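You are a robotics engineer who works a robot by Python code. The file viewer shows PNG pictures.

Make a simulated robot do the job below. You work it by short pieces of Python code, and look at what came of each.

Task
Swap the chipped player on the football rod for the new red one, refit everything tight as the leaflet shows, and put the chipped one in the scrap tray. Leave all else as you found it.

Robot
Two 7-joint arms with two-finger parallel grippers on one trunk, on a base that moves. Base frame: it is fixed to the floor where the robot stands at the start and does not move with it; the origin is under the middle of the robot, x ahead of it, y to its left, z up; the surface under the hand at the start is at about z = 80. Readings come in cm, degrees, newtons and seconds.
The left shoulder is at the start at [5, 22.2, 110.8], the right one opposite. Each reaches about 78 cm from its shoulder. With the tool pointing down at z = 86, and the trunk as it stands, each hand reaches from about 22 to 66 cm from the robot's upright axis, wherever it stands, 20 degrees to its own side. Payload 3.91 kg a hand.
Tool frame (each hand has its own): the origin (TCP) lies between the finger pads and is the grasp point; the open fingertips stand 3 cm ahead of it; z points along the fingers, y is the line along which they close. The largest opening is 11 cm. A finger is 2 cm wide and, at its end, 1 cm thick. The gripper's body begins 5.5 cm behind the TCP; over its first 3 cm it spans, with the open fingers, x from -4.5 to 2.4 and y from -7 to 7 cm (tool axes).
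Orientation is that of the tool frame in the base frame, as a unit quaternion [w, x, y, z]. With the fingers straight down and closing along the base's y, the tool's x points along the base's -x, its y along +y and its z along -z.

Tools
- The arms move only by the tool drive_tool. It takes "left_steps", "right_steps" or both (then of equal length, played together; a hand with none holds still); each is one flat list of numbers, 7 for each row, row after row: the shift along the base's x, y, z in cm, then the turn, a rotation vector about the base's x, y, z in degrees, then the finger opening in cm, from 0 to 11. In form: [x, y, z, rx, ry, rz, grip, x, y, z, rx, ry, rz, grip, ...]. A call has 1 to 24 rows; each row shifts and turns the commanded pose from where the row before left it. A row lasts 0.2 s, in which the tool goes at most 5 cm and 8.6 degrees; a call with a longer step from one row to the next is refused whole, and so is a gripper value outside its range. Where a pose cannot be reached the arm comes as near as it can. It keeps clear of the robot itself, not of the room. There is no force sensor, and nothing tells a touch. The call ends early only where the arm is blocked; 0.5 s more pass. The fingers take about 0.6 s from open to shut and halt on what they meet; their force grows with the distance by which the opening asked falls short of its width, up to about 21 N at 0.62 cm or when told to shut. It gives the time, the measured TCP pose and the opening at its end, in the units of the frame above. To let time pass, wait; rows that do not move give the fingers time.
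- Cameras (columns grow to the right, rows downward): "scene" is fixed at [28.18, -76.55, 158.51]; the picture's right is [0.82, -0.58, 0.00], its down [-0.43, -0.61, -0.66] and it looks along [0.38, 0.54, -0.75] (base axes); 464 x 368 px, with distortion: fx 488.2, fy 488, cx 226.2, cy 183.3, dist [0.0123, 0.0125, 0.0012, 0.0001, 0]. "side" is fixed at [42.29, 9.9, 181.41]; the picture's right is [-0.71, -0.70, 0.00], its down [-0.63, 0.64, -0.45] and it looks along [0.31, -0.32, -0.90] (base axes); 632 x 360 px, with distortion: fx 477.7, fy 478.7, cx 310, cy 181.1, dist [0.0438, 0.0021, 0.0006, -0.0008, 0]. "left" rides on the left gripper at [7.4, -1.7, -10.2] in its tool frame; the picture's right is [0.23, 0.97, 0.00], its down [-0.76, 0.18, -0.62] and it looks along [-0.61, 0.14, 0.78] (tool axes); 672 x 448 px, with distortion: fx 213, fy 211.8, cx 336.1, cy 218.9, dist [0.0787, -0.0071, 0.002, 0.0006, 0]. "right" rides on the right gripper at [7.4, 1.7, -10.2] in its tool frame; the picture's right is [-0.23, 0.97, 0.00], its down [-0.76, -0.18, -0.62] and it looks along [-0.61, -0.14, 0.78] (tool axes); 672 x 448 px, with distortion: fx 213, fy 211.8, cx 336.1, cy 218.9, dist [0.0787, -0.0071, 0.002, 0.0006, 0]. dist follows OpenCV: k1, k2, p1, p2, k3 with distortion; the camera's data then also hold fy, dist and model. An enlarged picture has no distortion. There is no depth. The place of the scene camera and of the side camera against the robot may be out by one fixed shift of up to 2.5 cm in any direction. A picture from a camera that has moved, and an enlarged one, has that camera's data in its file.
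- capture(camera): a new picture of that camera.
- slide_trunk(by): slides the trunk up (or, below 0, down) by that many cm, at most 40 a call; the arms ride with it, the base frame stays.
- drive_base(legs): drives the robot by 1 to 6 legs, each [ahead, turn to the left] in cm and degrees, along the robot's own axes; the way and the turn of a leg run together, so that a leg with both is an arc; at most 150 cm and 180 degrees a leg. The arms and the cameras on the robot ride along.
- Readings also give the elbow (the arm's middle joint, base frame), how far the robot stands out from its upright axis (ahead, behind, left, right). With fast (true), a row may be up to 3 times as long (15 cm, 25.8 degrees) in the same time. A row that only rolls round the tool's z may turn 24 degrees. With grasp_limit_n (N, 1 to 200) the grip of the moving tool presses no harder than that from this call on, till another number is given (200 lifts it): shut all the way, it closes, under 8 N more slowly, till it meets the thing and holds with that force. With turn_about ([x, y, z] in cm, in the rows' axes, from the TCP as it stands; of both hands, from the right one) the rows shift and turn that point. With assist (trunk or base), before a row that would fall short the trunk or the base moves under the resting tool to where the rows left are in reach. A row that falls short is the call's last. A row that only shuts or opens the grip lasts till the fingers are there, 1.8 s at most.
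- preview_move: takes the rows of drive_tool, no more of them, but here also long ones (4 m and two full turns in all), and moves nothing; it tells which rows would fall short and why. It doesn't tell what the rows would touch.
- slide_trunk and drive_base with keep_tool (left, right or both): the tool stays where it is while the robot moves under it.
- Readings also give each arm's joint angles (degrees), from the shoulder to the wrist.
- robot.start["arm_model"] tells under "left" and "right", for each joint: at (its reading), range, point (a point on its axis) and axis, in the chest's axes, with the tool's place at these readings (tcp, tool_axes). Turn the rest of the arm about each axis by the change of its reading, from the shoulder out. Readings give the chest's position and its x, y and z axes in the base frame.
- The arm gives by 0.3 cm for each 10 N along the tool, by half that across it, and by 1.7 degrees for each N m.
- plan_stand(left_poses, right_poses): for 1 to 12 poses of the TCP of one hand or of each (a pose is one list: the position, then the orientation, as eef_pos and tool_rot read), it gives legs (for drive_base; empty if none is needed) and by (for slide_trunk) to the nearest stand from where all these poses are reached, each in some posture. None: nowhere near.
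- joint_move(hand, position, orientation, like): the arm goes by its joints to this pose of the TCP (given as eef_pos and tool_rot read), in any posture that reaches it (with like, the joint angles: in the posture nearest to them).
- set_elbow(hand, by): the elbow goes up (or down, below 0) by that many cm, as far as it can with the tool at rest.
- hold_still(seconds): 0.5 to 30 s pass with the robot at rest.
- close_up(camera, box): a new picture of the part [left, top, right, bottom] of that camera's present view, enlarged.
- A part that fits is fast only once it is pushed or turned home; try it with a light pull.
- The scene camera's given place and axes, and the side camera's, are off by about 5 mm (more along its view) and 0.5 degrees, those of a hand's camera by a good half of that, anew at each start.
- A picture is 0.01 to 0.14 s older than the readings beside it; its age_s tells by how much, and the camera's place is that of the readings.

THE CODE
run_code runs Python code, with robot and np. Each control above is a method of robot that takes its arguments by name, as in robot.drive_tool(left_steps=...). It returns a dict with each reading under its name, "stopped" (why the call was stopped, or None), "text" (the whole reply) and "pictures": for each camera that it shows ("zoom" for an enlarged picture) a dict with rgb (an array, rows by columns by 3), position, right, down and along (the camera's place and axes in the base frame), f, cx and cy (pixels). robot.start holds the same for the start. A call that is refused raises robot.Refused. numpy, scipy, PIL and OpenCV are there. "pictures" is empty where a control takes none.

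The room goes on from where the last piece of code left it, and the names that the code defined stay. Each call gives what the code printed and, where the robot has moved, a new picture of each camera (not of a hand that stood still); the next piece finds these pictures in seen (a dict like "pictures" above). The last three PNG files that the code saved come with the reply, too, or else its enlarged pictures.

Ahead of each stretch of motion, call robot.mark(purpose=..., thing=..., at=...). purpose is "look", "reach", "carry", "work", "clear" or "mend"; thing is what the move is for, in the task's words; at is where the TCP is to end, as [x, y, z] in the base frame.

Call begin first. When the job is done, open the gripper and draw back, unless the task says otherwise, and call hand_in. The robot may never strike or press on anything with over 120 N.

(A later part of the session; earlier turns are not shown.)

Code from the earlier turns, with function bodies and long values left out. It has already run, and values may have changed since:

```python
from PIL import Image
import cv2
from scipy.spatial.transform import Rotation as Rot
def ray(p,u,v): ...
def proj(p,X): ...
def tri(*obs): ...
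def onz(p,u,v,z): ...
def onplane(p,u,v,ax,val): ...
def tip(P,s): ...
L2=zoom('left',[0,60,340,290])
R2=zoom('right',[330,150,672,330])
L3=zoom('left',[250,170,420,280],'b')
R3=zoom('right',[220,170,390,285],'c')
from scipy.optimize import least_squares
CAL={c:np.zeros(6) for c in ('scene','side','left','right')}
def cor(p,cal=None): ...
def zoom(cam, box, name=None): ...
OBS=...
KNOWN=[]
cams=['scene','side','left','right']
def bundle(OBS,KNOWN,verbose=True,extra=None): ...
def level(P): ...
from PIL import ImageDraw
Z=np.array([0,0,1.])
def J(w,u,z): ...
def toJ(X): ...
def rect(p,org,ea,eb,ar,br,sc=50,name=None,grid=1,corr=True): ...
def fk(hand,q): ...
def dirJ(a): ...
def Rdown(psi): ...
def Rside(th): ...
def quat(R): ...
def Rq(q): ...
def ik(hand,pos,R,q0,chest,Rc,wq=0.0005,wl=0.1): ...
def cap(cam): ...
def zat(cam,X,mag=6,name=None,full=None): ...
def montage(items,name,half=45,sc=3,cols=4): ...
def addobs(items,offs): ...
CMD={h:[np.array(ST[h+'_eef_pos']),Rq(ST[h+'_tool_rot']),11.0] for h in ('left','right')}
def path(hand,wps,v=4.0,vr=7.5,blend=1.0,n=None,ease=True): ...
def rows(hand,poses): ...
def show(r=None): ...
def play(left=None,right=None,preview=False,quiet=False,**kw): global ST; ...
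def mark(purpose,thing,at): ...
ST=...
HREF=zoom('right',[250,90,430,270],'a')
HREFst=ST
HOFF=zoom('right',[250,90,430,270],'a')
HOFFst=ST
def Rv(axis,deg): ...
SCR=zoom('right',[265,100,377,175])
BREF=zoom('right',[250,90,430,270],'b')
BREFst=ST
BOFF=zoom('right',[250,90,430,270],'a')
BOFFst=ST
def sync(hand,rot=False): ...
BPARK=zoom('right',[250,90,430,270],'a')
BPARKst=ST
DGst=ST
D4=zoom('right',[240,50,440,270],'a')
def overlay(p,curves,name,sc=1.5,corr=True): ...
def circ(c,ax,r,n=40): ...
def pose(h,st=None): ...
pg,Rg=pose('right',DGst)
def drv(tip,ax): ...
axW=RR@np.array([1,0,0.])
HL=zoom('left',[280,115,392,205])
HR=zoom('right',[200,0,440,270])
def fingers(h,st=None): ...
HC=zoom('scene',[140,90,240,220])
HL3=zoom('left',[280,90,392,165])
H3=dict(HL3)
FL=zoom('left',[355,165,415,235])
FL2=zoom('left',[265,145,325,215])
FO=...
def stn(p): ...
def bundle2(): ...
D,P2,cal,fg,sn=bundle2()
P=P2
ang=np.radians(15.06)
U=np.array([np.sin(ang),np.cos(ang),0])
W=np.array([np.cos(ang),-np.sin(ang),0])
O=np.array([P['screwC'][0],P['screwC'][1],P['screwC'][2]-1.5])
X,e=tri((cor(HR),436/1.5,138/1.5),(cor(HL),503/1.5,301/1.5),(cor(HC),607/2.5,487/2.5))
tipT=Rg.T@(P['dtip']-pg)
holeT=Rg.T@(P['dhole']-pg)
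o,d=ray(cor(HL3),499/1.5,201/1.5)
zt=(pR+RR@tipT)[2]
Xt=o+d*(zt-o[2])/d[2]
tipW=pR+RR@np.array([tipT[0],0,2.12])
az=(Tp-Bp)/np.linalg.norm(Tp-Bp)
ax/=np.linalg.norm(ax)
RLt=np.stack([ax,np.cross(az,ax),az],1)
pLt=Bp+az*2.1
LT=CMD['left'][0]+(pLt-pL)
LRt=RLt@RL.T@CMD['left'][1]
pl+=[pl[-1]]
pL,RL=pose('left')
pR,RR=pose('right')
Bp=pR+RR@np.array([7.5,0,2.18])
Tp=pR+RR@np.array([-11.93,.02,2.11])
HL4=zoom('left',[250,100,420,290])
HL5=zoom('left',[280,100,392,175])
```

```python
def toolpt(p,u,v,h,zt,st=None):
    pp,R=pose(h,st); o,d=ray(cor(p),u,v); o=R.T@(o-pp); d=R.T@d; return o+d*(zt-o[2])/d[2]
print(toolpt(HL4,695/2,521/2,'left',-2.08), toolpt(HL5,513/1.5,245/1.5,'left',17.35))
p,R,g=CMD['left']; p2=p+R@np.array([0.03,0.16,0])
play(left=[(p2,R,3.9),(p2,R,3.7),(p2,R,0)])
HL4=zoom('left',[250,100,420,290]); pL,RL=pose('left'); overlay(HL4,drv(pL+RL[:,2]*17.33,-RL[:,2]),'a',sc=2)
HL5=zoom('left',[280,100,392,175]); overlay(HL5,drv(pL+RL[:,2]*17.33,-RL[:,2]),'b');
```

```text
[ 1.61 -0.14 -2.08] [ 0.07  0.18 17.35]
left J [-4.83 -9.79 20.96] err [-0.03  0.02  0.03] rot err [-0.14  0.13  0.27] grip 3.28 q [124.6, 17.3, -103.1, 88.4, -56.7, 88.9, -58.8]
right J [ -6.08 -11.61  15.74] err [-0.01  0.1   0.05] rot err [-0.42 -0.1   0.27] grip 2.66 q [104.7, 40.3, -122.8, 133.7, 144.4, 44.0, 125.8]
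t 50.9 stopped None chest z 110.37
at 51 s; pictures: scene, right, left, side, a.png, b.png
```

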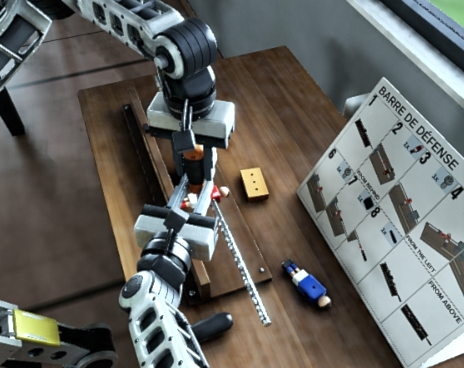

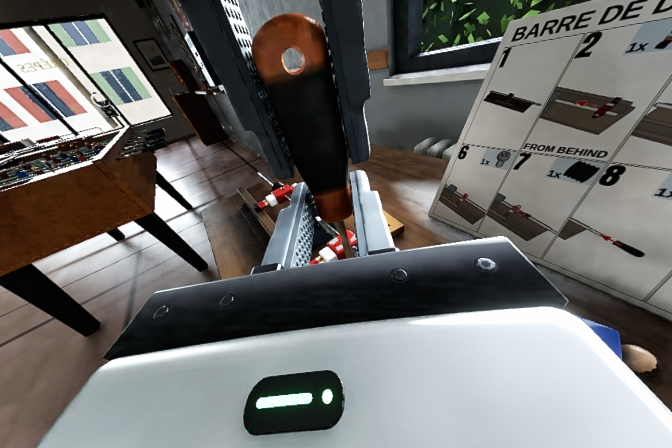

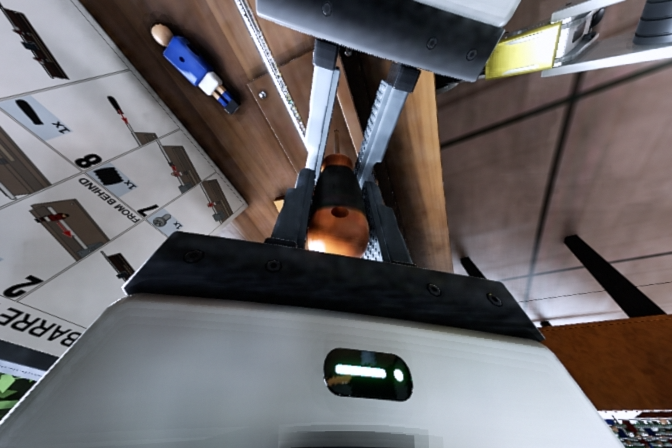

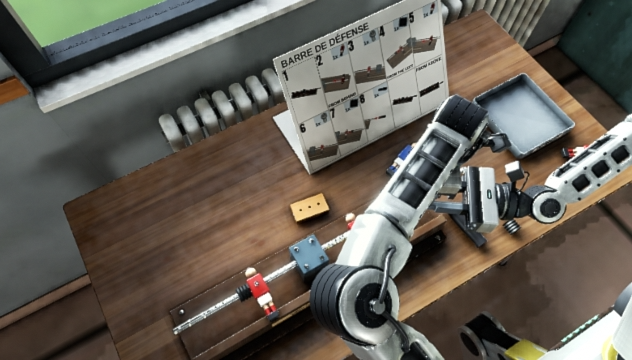

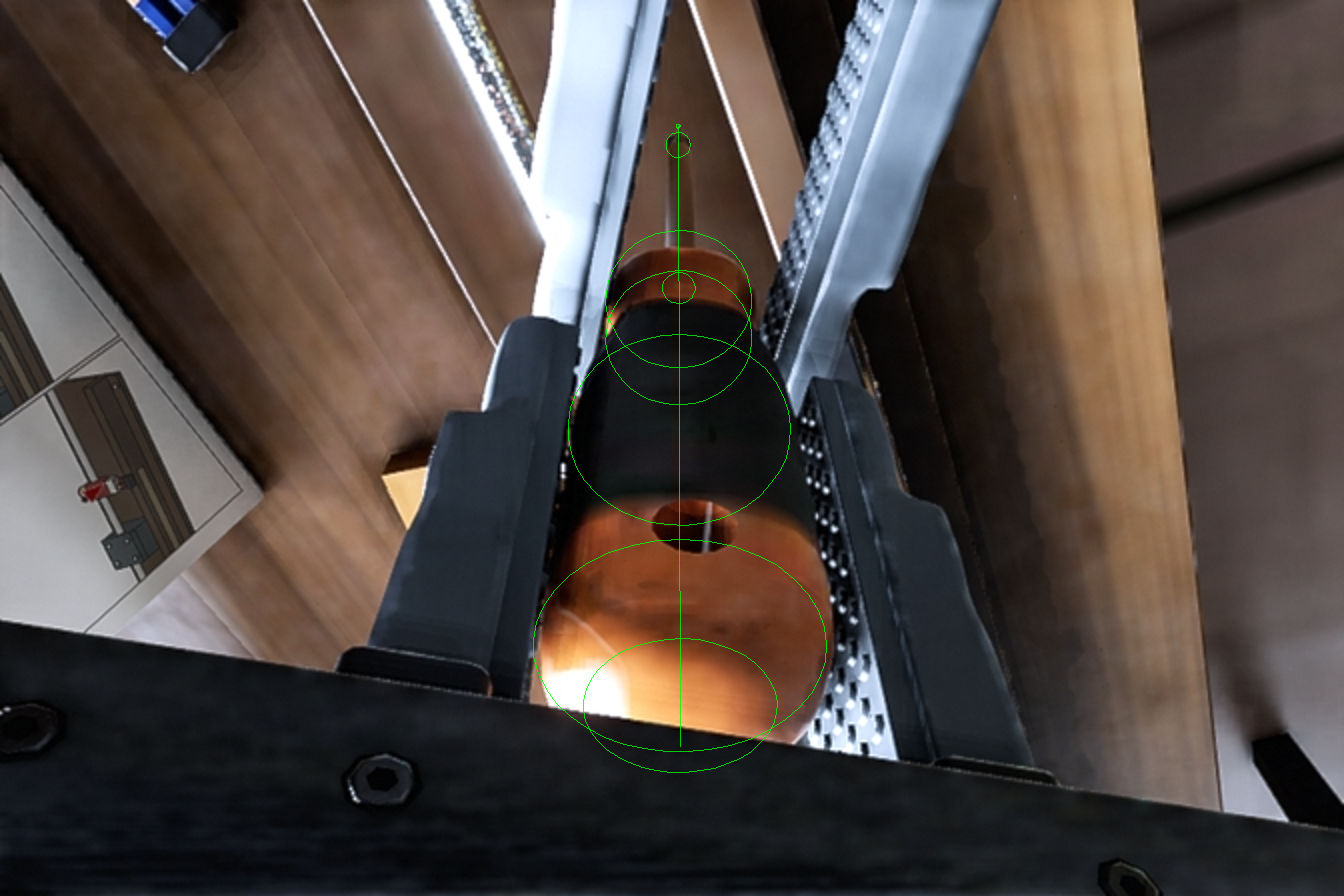

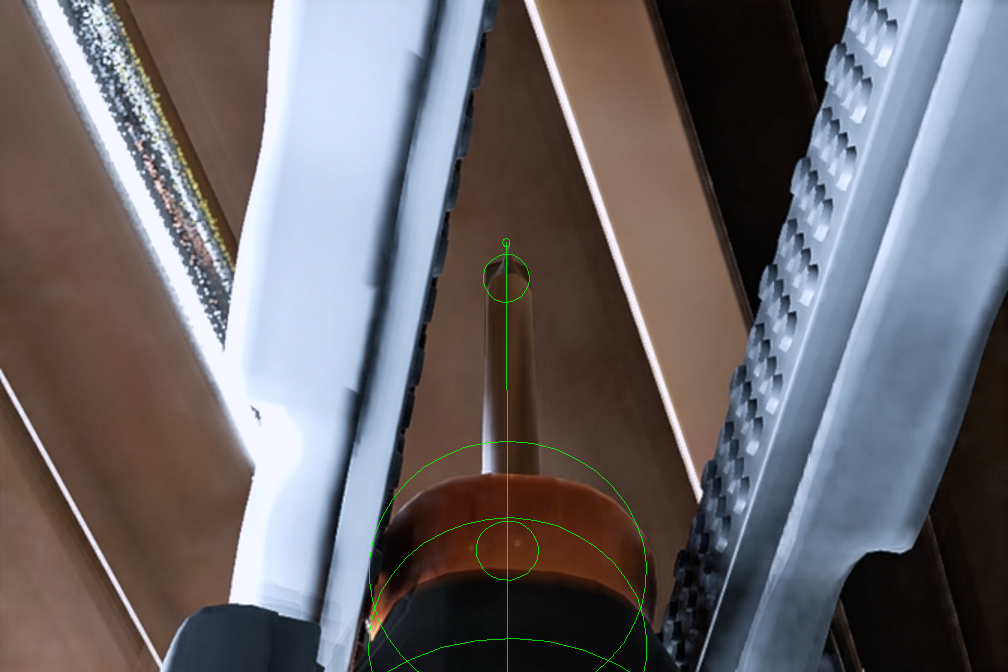

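```python
def zoom(cam, box, name=None):
    r=robot.close_up(camera=cam, box=[int(round(b)) for b in box])
    p=r['pictures']['zoom']; p['cam']=cam; p['st']={k:v for k,v in r.items() if k not in('pictures','text')}
    if name: Image.fromarray(p['rgb']).save(name+'.png')
    return p
a=zoom('left',[280,100,392,175]); print(a['st'])
for p,s in ((a,a['st'] if 'left_eef_pos' in a['st'] else ST),(HL5,ST),(FL,FO[0][2]),(L3,robot.start)):
    pp,R=pose('left',s); print(R.T@(p['position']-pp), (R.T@p['along']).round(4),(R.T@p['right']).round(4))
for p,s in ((R3,robot.start),(D4,DGst),(HOFF,HOFFst)):
    pp,R=pose('right',s); print(R.T@(p['position']-pp), (R.T@p['along']).round(4),(R.T@p['right']).round(4))
print(ST['left_eef_pos'],ST['left_tool_rot'])
```

```text
{'stopped': None, '6.05 times; it has an f, cx and cy of its own': ''}
[  7.3   -1.63 -10.27] [-0.61  0.14  0.78] [ 0.23  0.97 -0.  ]
[  7.3   -1.63 -10.27] [-0.61  0.14  0.78] [ 0.23  0.97 -0.  ]
[  7.23  -1.67 -10.3 ] [-0.61  0.14  0.78] [0.23 0.97 0.  ]
[  7.33  -1.65 -10.26] [-0.61  0.14  0.78] [ 0.23  0.97 -0.  ]
[  7.18   1.7  -10.22] [-0.61 -0.14  0.78] [-0.23  0.97  0.  ]
[  7.36   1.68 -10.39] [-0.61 -0.14  0.78] [-0.23  0.97  0.  ]
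[  7.37   1.72 -10.35] [-0.61 -0.14  0.78] [-0.23  0.97 -0.  ]
[54.2, -30.52, 108.37] [-0.006, -0.343, 0.939, -0.005]
at 51 s; pictures: 176_zoom.png
```

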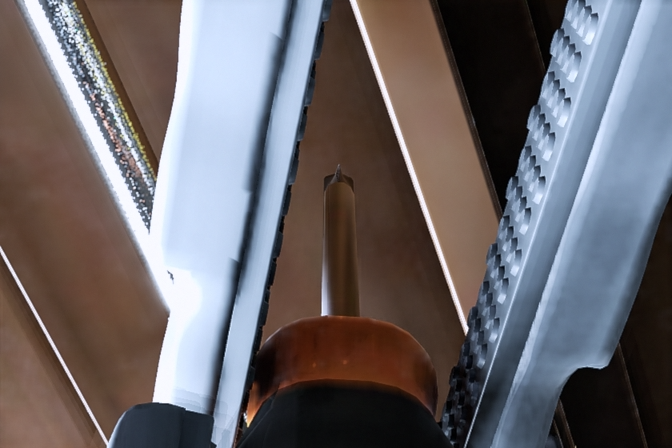

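```python
np.set_printoptions(precision=3)
samp={'left':[(L3,robot.start),(FL,FO[0][2]),(HL5,ST)],'right':[(R3,robot.start),(D4,DGst),(HOFF,HOFFst),(HREF,HREFst),(BOFF,BOFFst),(BREF,BREFst),(BPARK,BPARKst),(HR,FO[0][2]),(zoom('right',[200,0,440,270]),ST)]}
allp=[];allR=[];Mi=np.diag([1,-1,1.]);Mc=np.diag([-1,1,1.])
for h in samp:
    for p,s in samp[h]:
        pp,R=pose(h,s); t=R.T@(p['position']-pp); A=R.T@np.stack([p['right'],p['down'],p['along']],1)
        if h=='left': t=Mi@t; A=Mi@A@Mc
        allp.append(t); allR.append(A); print(h,t,A[:,2],A[:,0])
mp=np.mean(allp,0); mR=Rot.from_matrix(allR).mean().as_matrix(); print(mp,np.std(allp,0),mR)
MOUNT={'right':(mp,mR),'left':(Mi@mp,Mi@mR@Mc)}
def intool(p):
    q=dict(p); t,A=MOUNT[p['cam']]; q['position']=t; q['right'],q['down'],q['along']=A.T; return q
def toolpose(p):
    t,A=MOUNT[p['cam']]; Rw=np.stack([p['right'],p['down'],p['along']],1)@A.T; return p['position']-Rw@t,Rw
```

```text
left [  7.333   1.645 -10.26 ] [-0.607 -0.141  0.782] [-0.225  0.974  0.   ]
left [  7.234   1.671 -10.3  ] [-0.609 -0.14   0.781] [-0.226  0.974 -0.002]
left [  7.299   1.628 -10.265] [-0.609 -0.143  0.78 ] [-0.228  0.974  0.   ]
right [  7.183   1.696 -10.22 ] [-0.607 -0.141  0.782] [-0.227  0.974  0.   ]
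right [  7.357   1.676 -10.389] [-0.606 -0.144  0.782] [-0.231  0.973  0.   ]
right [  7.369   1.719 -10.35 ] [-0.608 -0.141  0.781] [-0.226  0.974 -0.001]
right [  7.465   1.749 -10.27 ] [-0.607 -0.139  0.783] [-0.226  0.974 -0.003]
right [  7.279   1.547 -10.237] [-0.606 -0.14   0.783] [-0.225  0.974 -0.   ]
right [  7.421   1.588 -10.351] [-0.607 -0.14   0.782] [-0.227  0.974 -0.001]
right [  7.235   1.722 -10.329] [-0.607 -0.141  0.783] [-0.227  0.974 -0.   ]
right [  7.445   1.745 -10.041] [-0.604 -0.144  0.783] [-0.23   0.973  0.002]
right [  7.329   1.735 -10.07 ] [-0.607 -0.142  0.782] [-0.228  0.974 -0.001]
[  7.329   1.677 -10.257] [0.084 0.062 0.102] [[-0.227 -0.762 -0.607]
 [ 0.974 -0.178 -0.141]
 [-0.001 -0.623  0.782]]
at 51 s; pictures: 177_zoom.png
```

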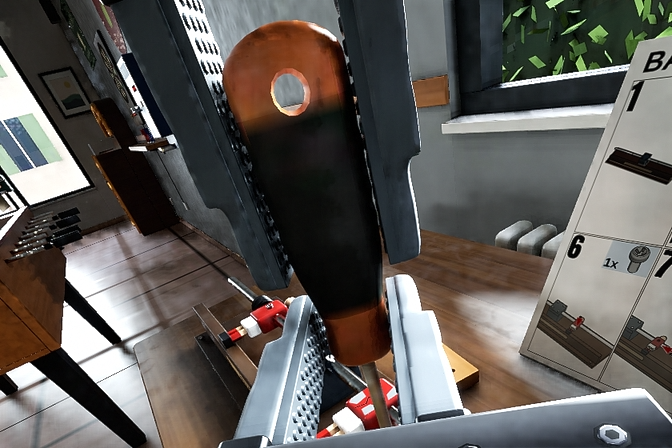

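```python
mp=np.array([7.35,1.68,-10.24]); MOUNT={'right':(mp,mR),'left':(Mi@mp,Mi@mR@Mc)}
for n,p,s in (('HREF',HREF,HREFst),('HOFF',HOFF,HOFFst),('BREF',BREF,BREFst),('BOFF',BOFF,BOFFst),('BPARK',BPARK,BPARKst)):
    print(n,toJ(toolpose(p)[0]),toJ(s['right_eef_pos']))
FO_old=FO
FO=[]
for h,p,s_,sy,sx,uv in FO_old:
    tp,tR=toolpose(p); FO.append((h,p,{h+'_eef_pos':tp,h+'_tool_rot':quat(tR),h+'_grip_width':s_[h+'_grip_width']},sy,sx,uv))
D,P2,cal,fg,sn=bundle2()
for n in P2: print(n,toJ(P2[n]),D[n])
print(D['known'],D['fing'],fg)
for c in cams: print(c,CAL[c],'->',cal[c])
for k in sn: print(sn[k])
```

```text
HREF [  0.109 -22.327   2.136] [  0.006 -22.444   2.113]
HOFF [  0.026 -30.848   2.193] [ -0.021 -30.849   2.073]
BREF [-0.077 -3.155  2.163] [ 0.003 -3.225  2.053]
BOFF [  0.142 -31.21    2.442] [  0.256 -31.148   2.453]
BPARK [-14.424 -32.482  -4.294] [-14.533 -32.528  -4.377]
screwC [ 0.021 -0.031  1.602] [0.05, 0.01, 0.01, 0.01]
screwO [ 0.028 23.999  1.598] [0.01, 0.02, 0.09, 0.06, 0.04]
headC [ 3.014 -0.06   0.155] [0.05, 0.04, 0.06]
headO [ 3.053 23.905  0.098] [0.0, 0.0]
dtip [ 10.504 -36.284  -6.892] [0.1, 0.08, 0.02, 0.06, 0.01]
bluehole [ 11.891 -22.937  -4.968] [0.01, 0.04, 0.02, 0.02, 0.01]
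newhole [-10.119 -61.972  -5.017] [0.02, 0.03, 0.01]
dhole [ -8.575 -35.481  -4.243] [0.02, 0.02, 0.01, 0.0, 0.01]
boltNR [ -8.973 -16.023  -5.563] [0.05, 0.01, 0.04, 0.14, 0.02, 0.03]
boltFR [  4.554 -16.028  -5.584] [0.04, 0.05, 0.13, 0.23, 0.09, 0.02, 0.02]
boltNL [-8.966 39.98  -5.573] [0.03, 0.03, 0.0]
boltFL [ 4.594 39.984 -5.576] [0.03, 0.01, 0.03]
railRN [ -7.646 -17.954  -0.672] [0.08, 0.06, 0.1, 0.16, 0.04, 0.02]
railRF [ -6.047 -17.944  -0.665] [0.05, 0.03, 0.05, 0.18, 0.02, 0.01]
railLN [-7.661 40.893 -0.668] [0.04, 0.03]
railLF [-6.073 40.839 -0.68 ] [0.02, 0.01, 0.02, 0.02]
plateFR [  5.925 -17.949  -5.862] [0.03, 0.08, 0.03, 0.03]
plateFL [ 5.986 41.818 -5.873] [0.05, 0.03]
labelLtop [-7.779 25.03  -2.119] [0.01, 0.03]
[0.05, 0.11, 0.11] [0.01, 0.03, 0.02, 0.03, 0.02, 0.03, 0.01, 0.01, 0.01, 0.02, 0.0] [0.97  2.991 0.085]
scene [-0.004 -1.932 -0.989  0.549 -0.557  0.135] -> [-0.028 -1.89  -0.991  0.606 -0.53   0.115]
side [-0.835 -0.677 -1.701  0.114 -0.126 -0.122] -> [-0.744 -0.713 -1.753  0.132 -0.172 -0.102]
left [-0.114 -0.165 -0.26  -0.044  0.031 -0.002] -> [-0.126 -0.096 -0.333 -0.054  0.052  0.035]
right [ 0.192 -0.322  0.095  0.087  0.163  0.294] -> [ 0.231 -0.217  0.096  0.118  0.181  0.286]
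[ 0.012  0.007  0.    -0.031  0.022 -0.009]
[-0.024  0.002  0.107 -0.037 -0.045  0.001]
[ 0.029 -0.014 -0.022  0.027  0.053  0.062]
[-0.012 -0.036 -0.039  0.003  0.031 -0.005]
[ 0.004  0.018  0.001  0.018 -0.004  0.063]
[-0.002 -0.011 -0.044  0.031 -0.003  0.015]
[ 0.016  0.032  0.013 -0.025  0.012  0.003]
at 51 s; pictures: none, as the robot has not moved
```

```python
CAL.update(cal); P=P2; O=np.array([P['screwC'][0],P['screwC'][1],P['screwC'][2]-1.5]); print(O)
HANDOVER={h:[np.array(x) for x in CMD[h]] for h in CMD}
def toolpt(p,u,v,zt):
    o,d=ray(cor(intool(p)),u,v); return o+d*(zt-o[2])/d[2]
print('tip',toolpt(a,338,163,17.35),'hole',toolpt(HL4,695/2,525/2,-2.08))
mark('clear','screwdriver',J(-9,-15,9))
p,R,g=CMD['right']
pr=[(p,R,3.2),(p,R,5.0)]
CMD['right'][2]=5.0
pr+=path('right',[(p-3*R[:,2],R,7,2.5),(J(-9,-15,9),Rside(57),7,2.5)])
CMD['right'][2]=0
play(right=pr,preview=True)
play(right=pr)
mark('carry','screwdriver',J(0,0,19.85))
pl=path('left',[(J(0,0,20.2),Rdown(169),0,2.5),(J(0,0,19.85),Rdown(169),0,1)]); pl+=[pl[-1]]
play(left=pl)
```

```text
[ 61.418 -22.35   87.51 ]
tip [ 0.069 -0.064 17.35 ] hole [ 1.569 -0.265 -2.08 ]
7 rows: every row is in reach
left J [-4.879 -9.721 20.82 ] err [-0.062  0.065 -0.012] rot err [-0.049  0.198  0.273] grip 3.28 q [125.2, 17.2, -103.3, 88.0, -56.0, 89.3, -59.2]
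right J [ -9.04  -14.962   8.93 ] err [-0.04   0.038 -0.07 ] rot err [-0.113  0.018 -0.098] grip 6.97 q [91.2, 49.0, -125.8, 135.3, 124.9, 42.6, 127.3]
t 53.6 stopped None chest z 109.81
left J [-0.202  0.029 19.89 ] err [-0.202  0.029  0.04 ] rot err [0.115 0.004 0.045] grip 3.28 q [115.9, 29.9, -97.7, 86.1, -68.2, 96.9, -136.2]
right J [ -9.028 -14.969   8.95 ] err [-0.028  0.031 -0.05 ] rot err [-0.226  0.036 -0.202] grip 6.97 q [89.8, 48.6, -126.0, 134.4, 123.2, 43.0, 127.8]
t 56.2 stopped None chest z 110.66
at 56 s; pictures: scene, right, left, side
```

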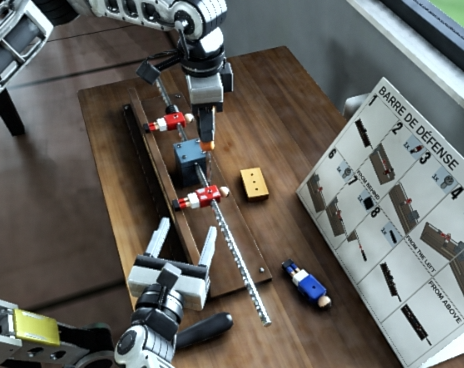

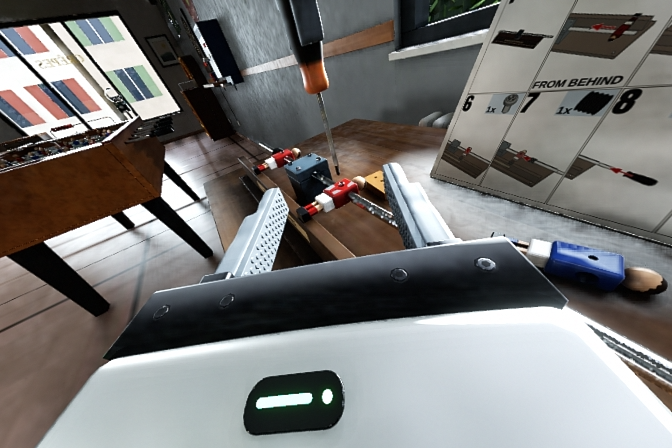

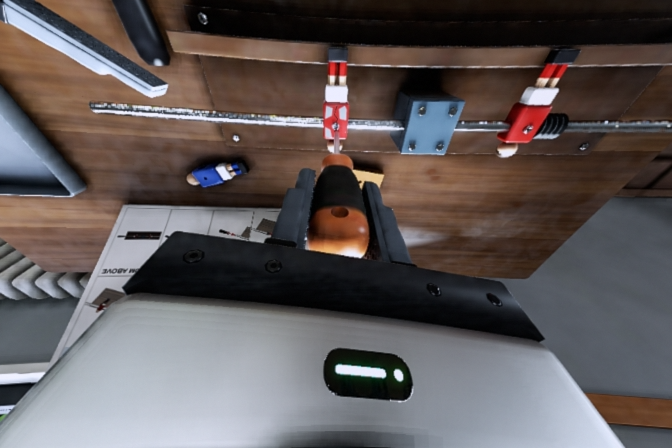

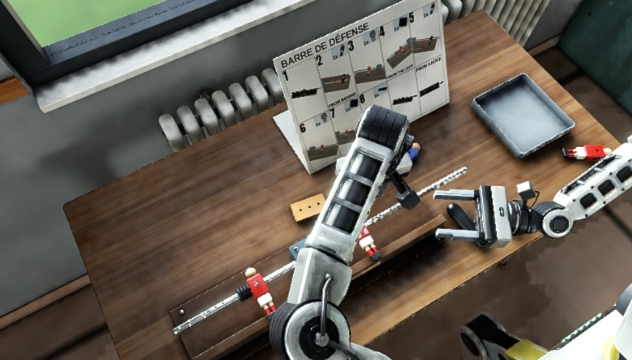

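```python
def crop(p,X,half=60,sc=4,gamma=0.8):
    u,v=proj(cor(p),X)[0]; u=round(u); v=round(v)
    M=np.array([[sc,0,-(u-half)*sc],[0,sc,-(v-half)*sc]],float)
    im=cv2.warpAffine(np.ascontiguousarray(p['rgb']),M,(2*half*sc,2*half*sc),flags=cv2.INTER_CUBIC)
    q={k:x for k,x in p.items()}; q['rgb']=(255*(im/255.)**gamma).astype('u1'); q['f']=p['f']*sc; q['cx']=(p['cx']-(u-half))*sc; q['cy']=(p['cy']-(v-half))*sc
    return q
def look(X=None,name='a',half=60,sc=4,cams_=('left','right','scene'),axis=True):
    X=J(0,0,2) if X is None else X; V={}; ims=[]
    for c in cams_:
        q=crop(zat(c,X,6),X,half,sc); V[c]=q; I=Image.fromarray(q['rgb']); d=ImageDraw.Draw(I,'RGBA')
        for t in range(0,2*half*sc,40): d.line([(t,0),(t,6)],fill=(255,255,0,255)); d.line([(0,t),(6,t)],fill=(255,255,0,255))
        if axis:
            for z in (1.5,2.5,3.5):
                x,y=proj(cor(q),J(0,0,z))[0]; d.line([(x-4,y),(x+4,y)],fill=(0,255,0,255)); d.line([(x,y-4),(x,y+4)],fill=(0,255,0,255))
        ims.append(np.array(I))
    Image.fromarray(np.hstack(ims)).save(name+'.png'); return V
V=look()
```

```text
at 56 s; pictures: a.png
```

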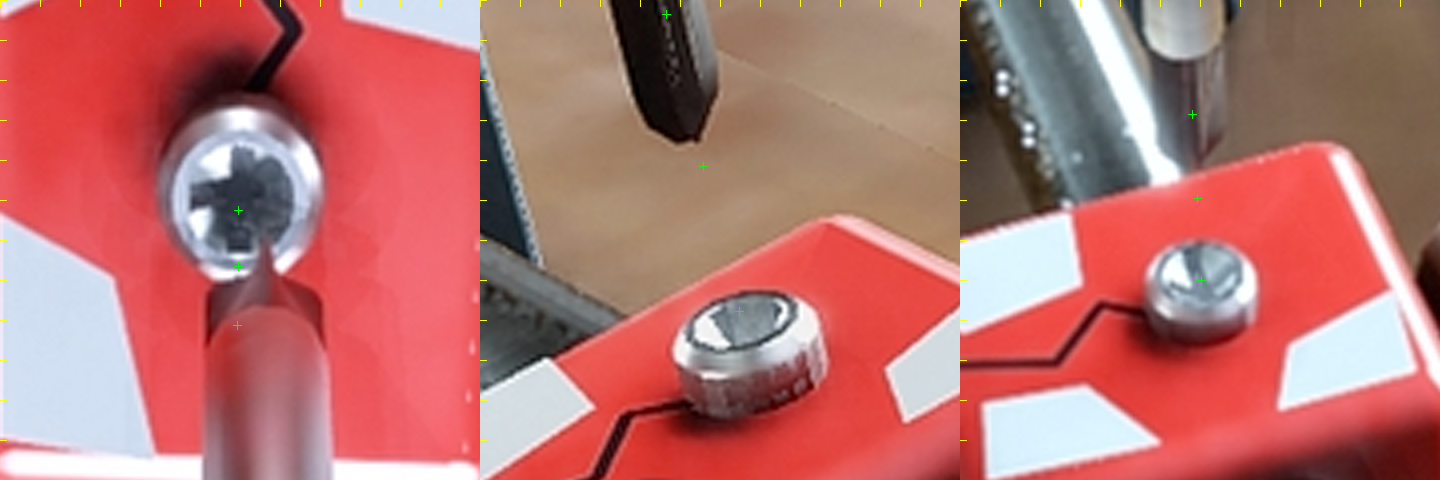

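```python
def rel(V,scr,tip,S=None):
    """tip position, each camera anchored on the screw's top (S); None = coordinate not used"""
    S=J(0,0,1.5) if S is None else S
    def f(X):
        r=[]
        for c in tip:
            q=cor(V[c]); d=proj(q,X)[0]-proj(q,S)[0]; k=np.linalg.norm(S-q['position'])/q['f']
            for i in (0,1):
                if tip[c][i] is not None: r.append((d[i]-(tip[c][i]-scr[c][i]))*k)
        return r
    s=least_squares(f,S+Z); return toJ(s.x),np.round(s.fun,2)
print(rel(V,{'left':(240,204),'right':(261,320),'scene':(241,272)},{'left':(264,None),'right':(205,140),'scene':(232,172)}))
print(rel(V,{'left':(240,204),'right':(261,320)},{'left':(264,245),'right':(205,140)}))
print('tool by camera',toJ(toolpose(V['left'])[0]))
TL=zat('right',J(0,0,4),6); q=crop(TL,J(0,0,3.5),60,6,0.5); q2=crop(zat('left',J(0,0,3),6),J(0,0,3),60,6,0.8)
Image.fromarray(np.hstack([q['rgb'],q2['rgb']])).save('a.png')
```

```text
(array([-0.009,  0.111,  2.667]), array([-0.02,  0.01,  0.03, -0.01, -0.04]))
(array([-0.091,  0.102,  2.704]), array([-0.02,  0.05, -0.06,  0.03]))
tool by camera [-0.221  0.147 20.129]
at 56 s; pictures: a.png
```

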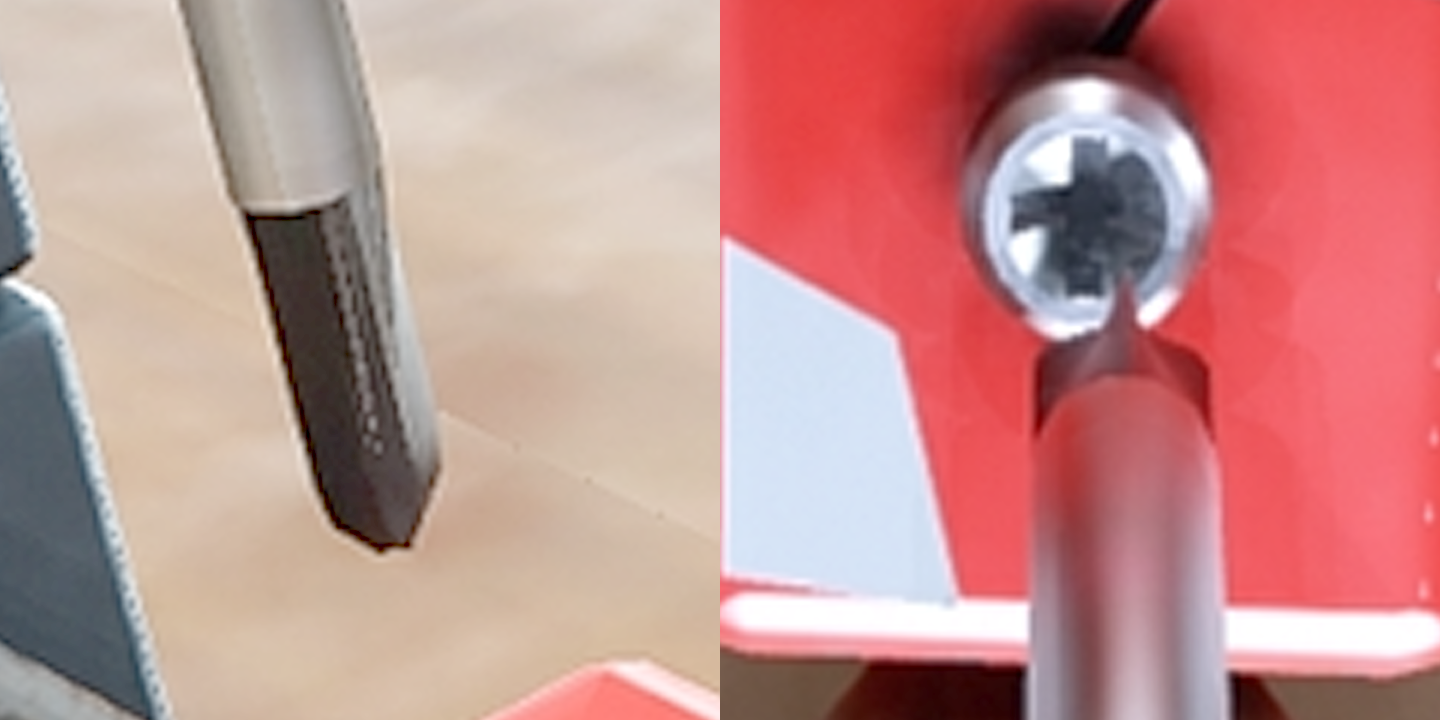

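```python
mark('work','screw',J(0,0,18.4))
p,R,g=CMD['left']; d=0.03*W-0.11*U
play(left=[(p+d-0.3*Z,R,0),(p+d-0.7*Z,R,0),(p+d-1.05*Z,R,0),(p+d-1.05*Z,R,0)])
V=look(J(0,0,1.7))
```

```text
left J [-0.051  0.007 18.8  ] err [-0.081  0.117  0.   ] rot err [ 0.119 -0.11   0.182] grip 3.28 q [114.8, 30.1, -98.1, 86.9, -69.0, 95.8, -135.7]
right J [ -9.038 -14.972   8.95 ] err [-0.038  0.028 -0.05 ] rot err [-0.048  0.066 -0.173] grip 6.97 q [89.8, 48.6, -126.0, 134.4, 123.3, 43.0, 127.8]
t 57.3 stopped None chest z 110.66
at 57 s; pictures: scene, left, side, a.png
```

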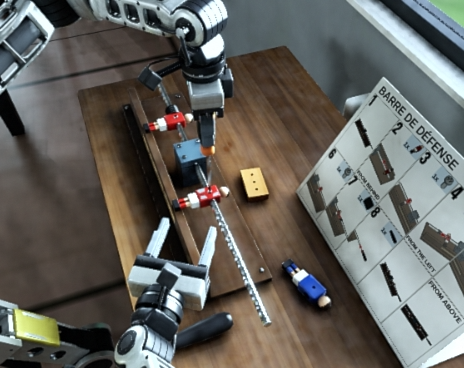

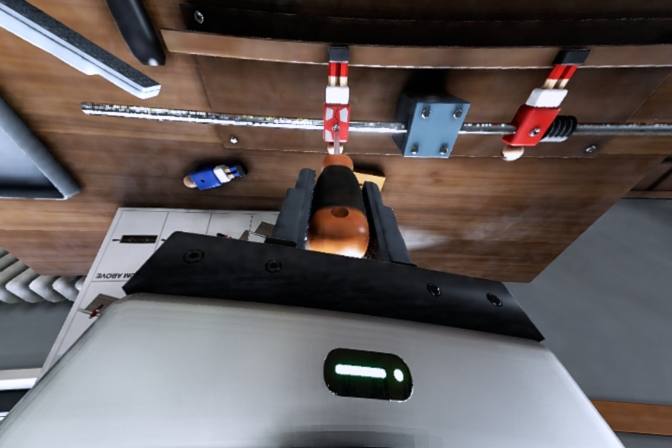

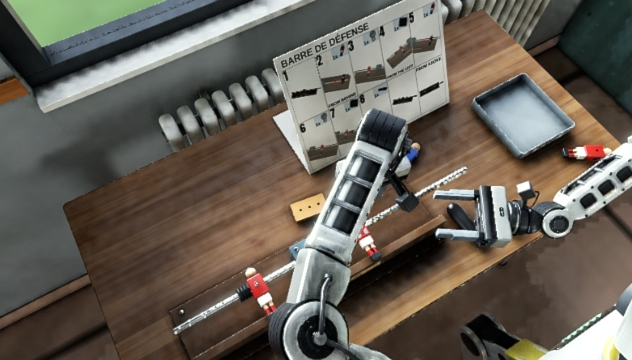

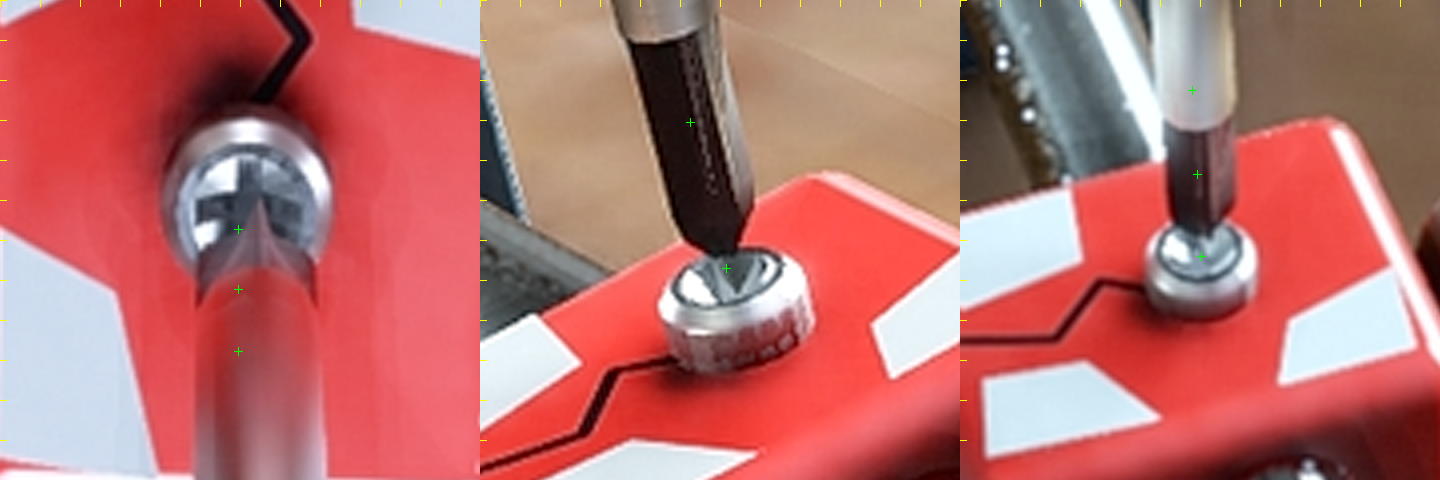

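```python
p,R,g=CMD['left']; d=-0.04*U
play(left=[(p+d-0.25*Z,R,0),(p+d-0.48*Z,R,0),(p+d-0.65*Z,R,0)])
V=look(J(0,0,1.7)); print(toolpt(zoom('left',[280,100,392,175],'b'),338,163,17.35))
```

```text
left J [-0.1   -0.234 18.26 ] err [-0.13  -0.084  0.11 ] rot err [0.229 0.008 0.182] grip 3.28 q [114.3, 29.9, -98.3, 87.0, -69.3, 95.5, -135.6]
right J [ -9.06  -14.968   8.97 ] err [-0.06   0.032 -0.03 ] rot err [-0.    -0.    -0.202] grip 6.97 q [89.8, 48.6, -126.0, 134.4, 123.2, 43.0, 127.8]
t 58.2 stopped None chest z 110.67
[ 0.069 -0.064 17.35 ]
at 58 s; pictures: scene, right, left, side, a.png, b.png
```

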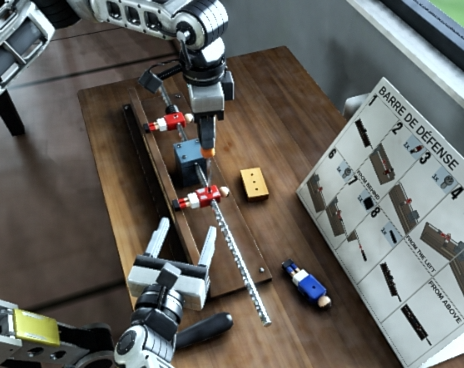

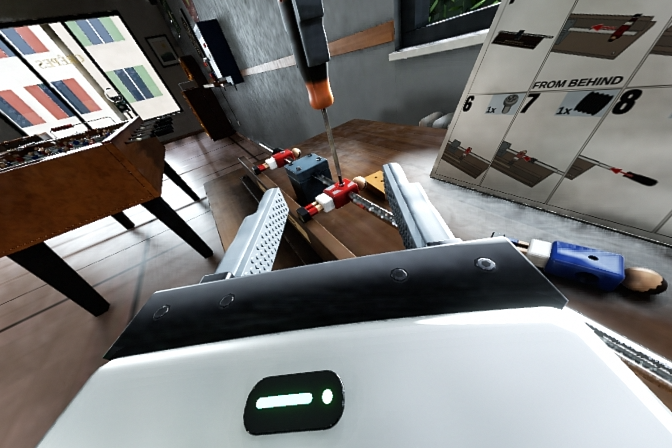

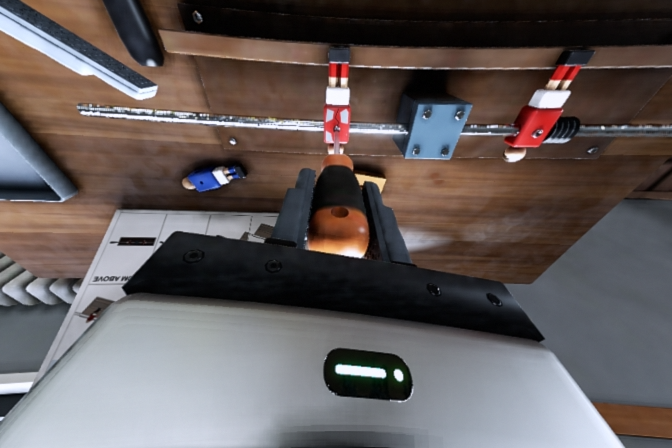

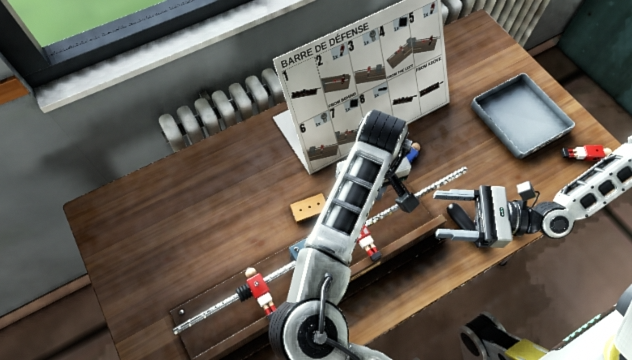

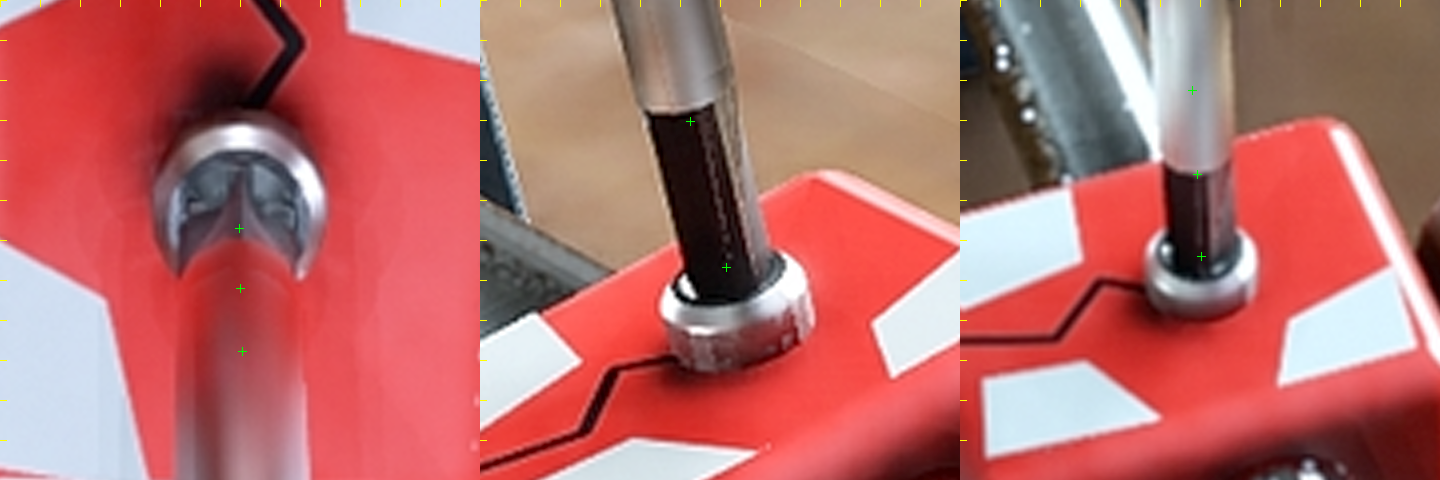

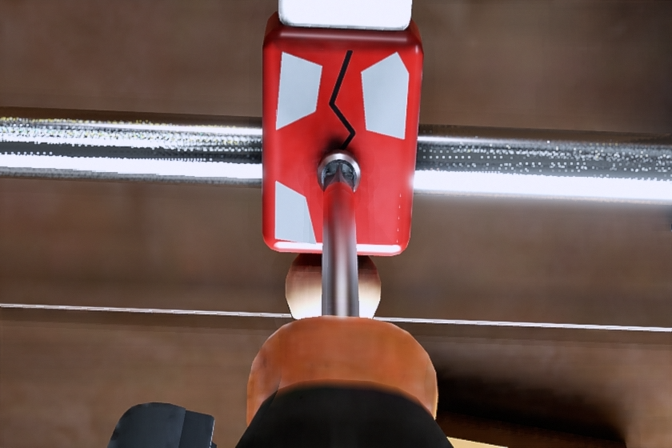

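```python
TIP=np.array([0.03,-0.06,17.4])
PSI=169.
AX=CMD['left'][0]+CMD['left'][1]@TIP   # commanded tip point
print(toJ(AX))
def lpose(psi,dz,ax=None):
    R=Rdown(psi); return ((AX if ax is None else ax)+dz*Z-R@TIP,R,0.0)
def turn(psi0,psi1,z0,z1,step=20,first=None):
    d=psi1-psi0; pre=list(first or []); rest=abs(d)-sum(pre); n=max(1,int(np.ceil(rest/step)))
    a=np.cumsum(pre+[rest/n]*n)/abs(d)
    return [lpose(psi0+d*t,z0+(z1-z0)*t) for t in a]
V0=V
play(left=turn(169,259,0,0.02,15,[6,10]))
V=look(J(0,0,1.7)); z=zoom('left',[250,100,420,290],'b')
```

```text
[-0.011 -0.203  0.75 ]
left J [-0.033 -0.06  18.36 ] err [0.031 0.102 0.19 ] rot err [-0.156 -0.168  0.071] grip 3.28 q [122.4, 28.7, -109.6, 87.2, -61.9, 88.7, -48.8]
right J [ -9.042 -14.994   8.96 ] err [-0.042  0.006 -0.04 ] rot err [-0.113  0.018 -0.098] grip 6.97 q [90.1, 48.7, -126.0, 134.6, 123.6, 42.9, 127.7]
t 60.0 stopped None chest z 110.65
at 60 s; pictures: scene, left, side, a.png, b.png
```

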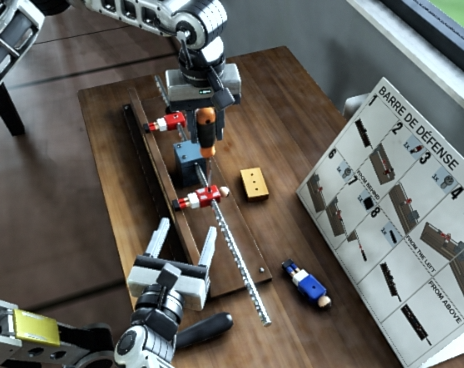

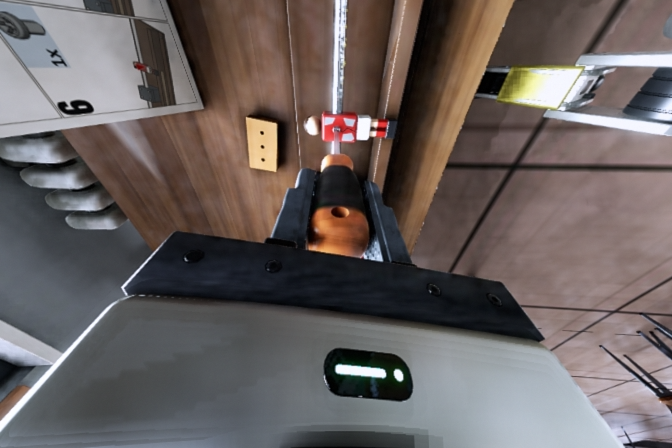

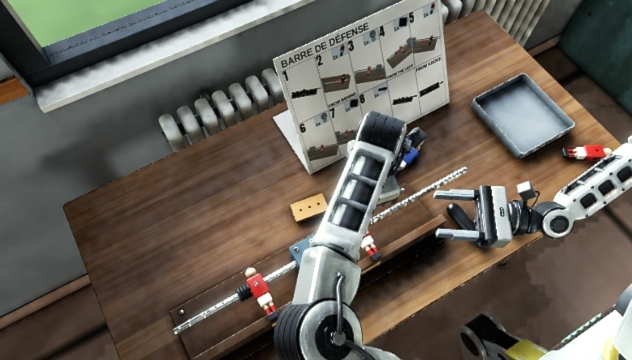

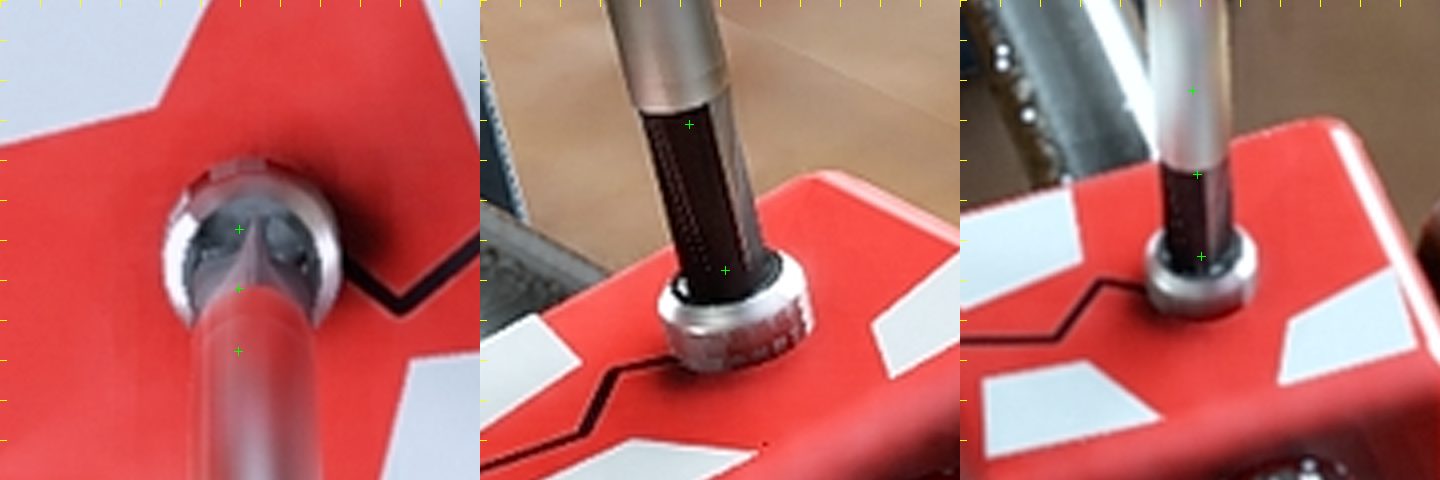

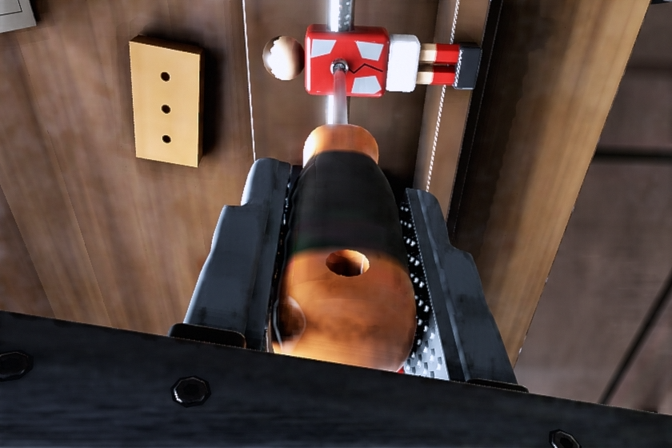

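```python
play(left=turn(259,439,0.02,0.06,22,[10]))
V=look(J(0,0,1.7))
def cmp(A,B,c='right',name='b',box=(150,200,370,420),sc=3):
    Image.fromarray(np.hstack([np.array(Image.fromarray(x[c]['rgb']).crop(box).resize(((box[2]-box[0])*sc,(box[3]-box[1])*sc),Image.BICUBIC)) for x in (A,B)])).save(name+'.png')
cmp(V0,V)
```

```text
left J [ 0.044 -0.039 18.51 ] err [0.002 0.205 0.3  ] rot err [0.486 0.017 0.168] grip 3.28 q [133.7, 22.4, -127.5, 86.8, -48.8, 79.0, 124.5]
right J [ -9.064 -14.989   8.96 ] err [-0.064  0.011 -0.04 ] rot err [-0.066 -0.048 -0.429] grip 6.97 q [89.8, 48.6, -126.0, 134.4, 123.3, 43.0, 127.8]
t 62.3 stopped None chest z 110.69
at 62 s; pictures: scene, right, left, side, a.png, b.png
```

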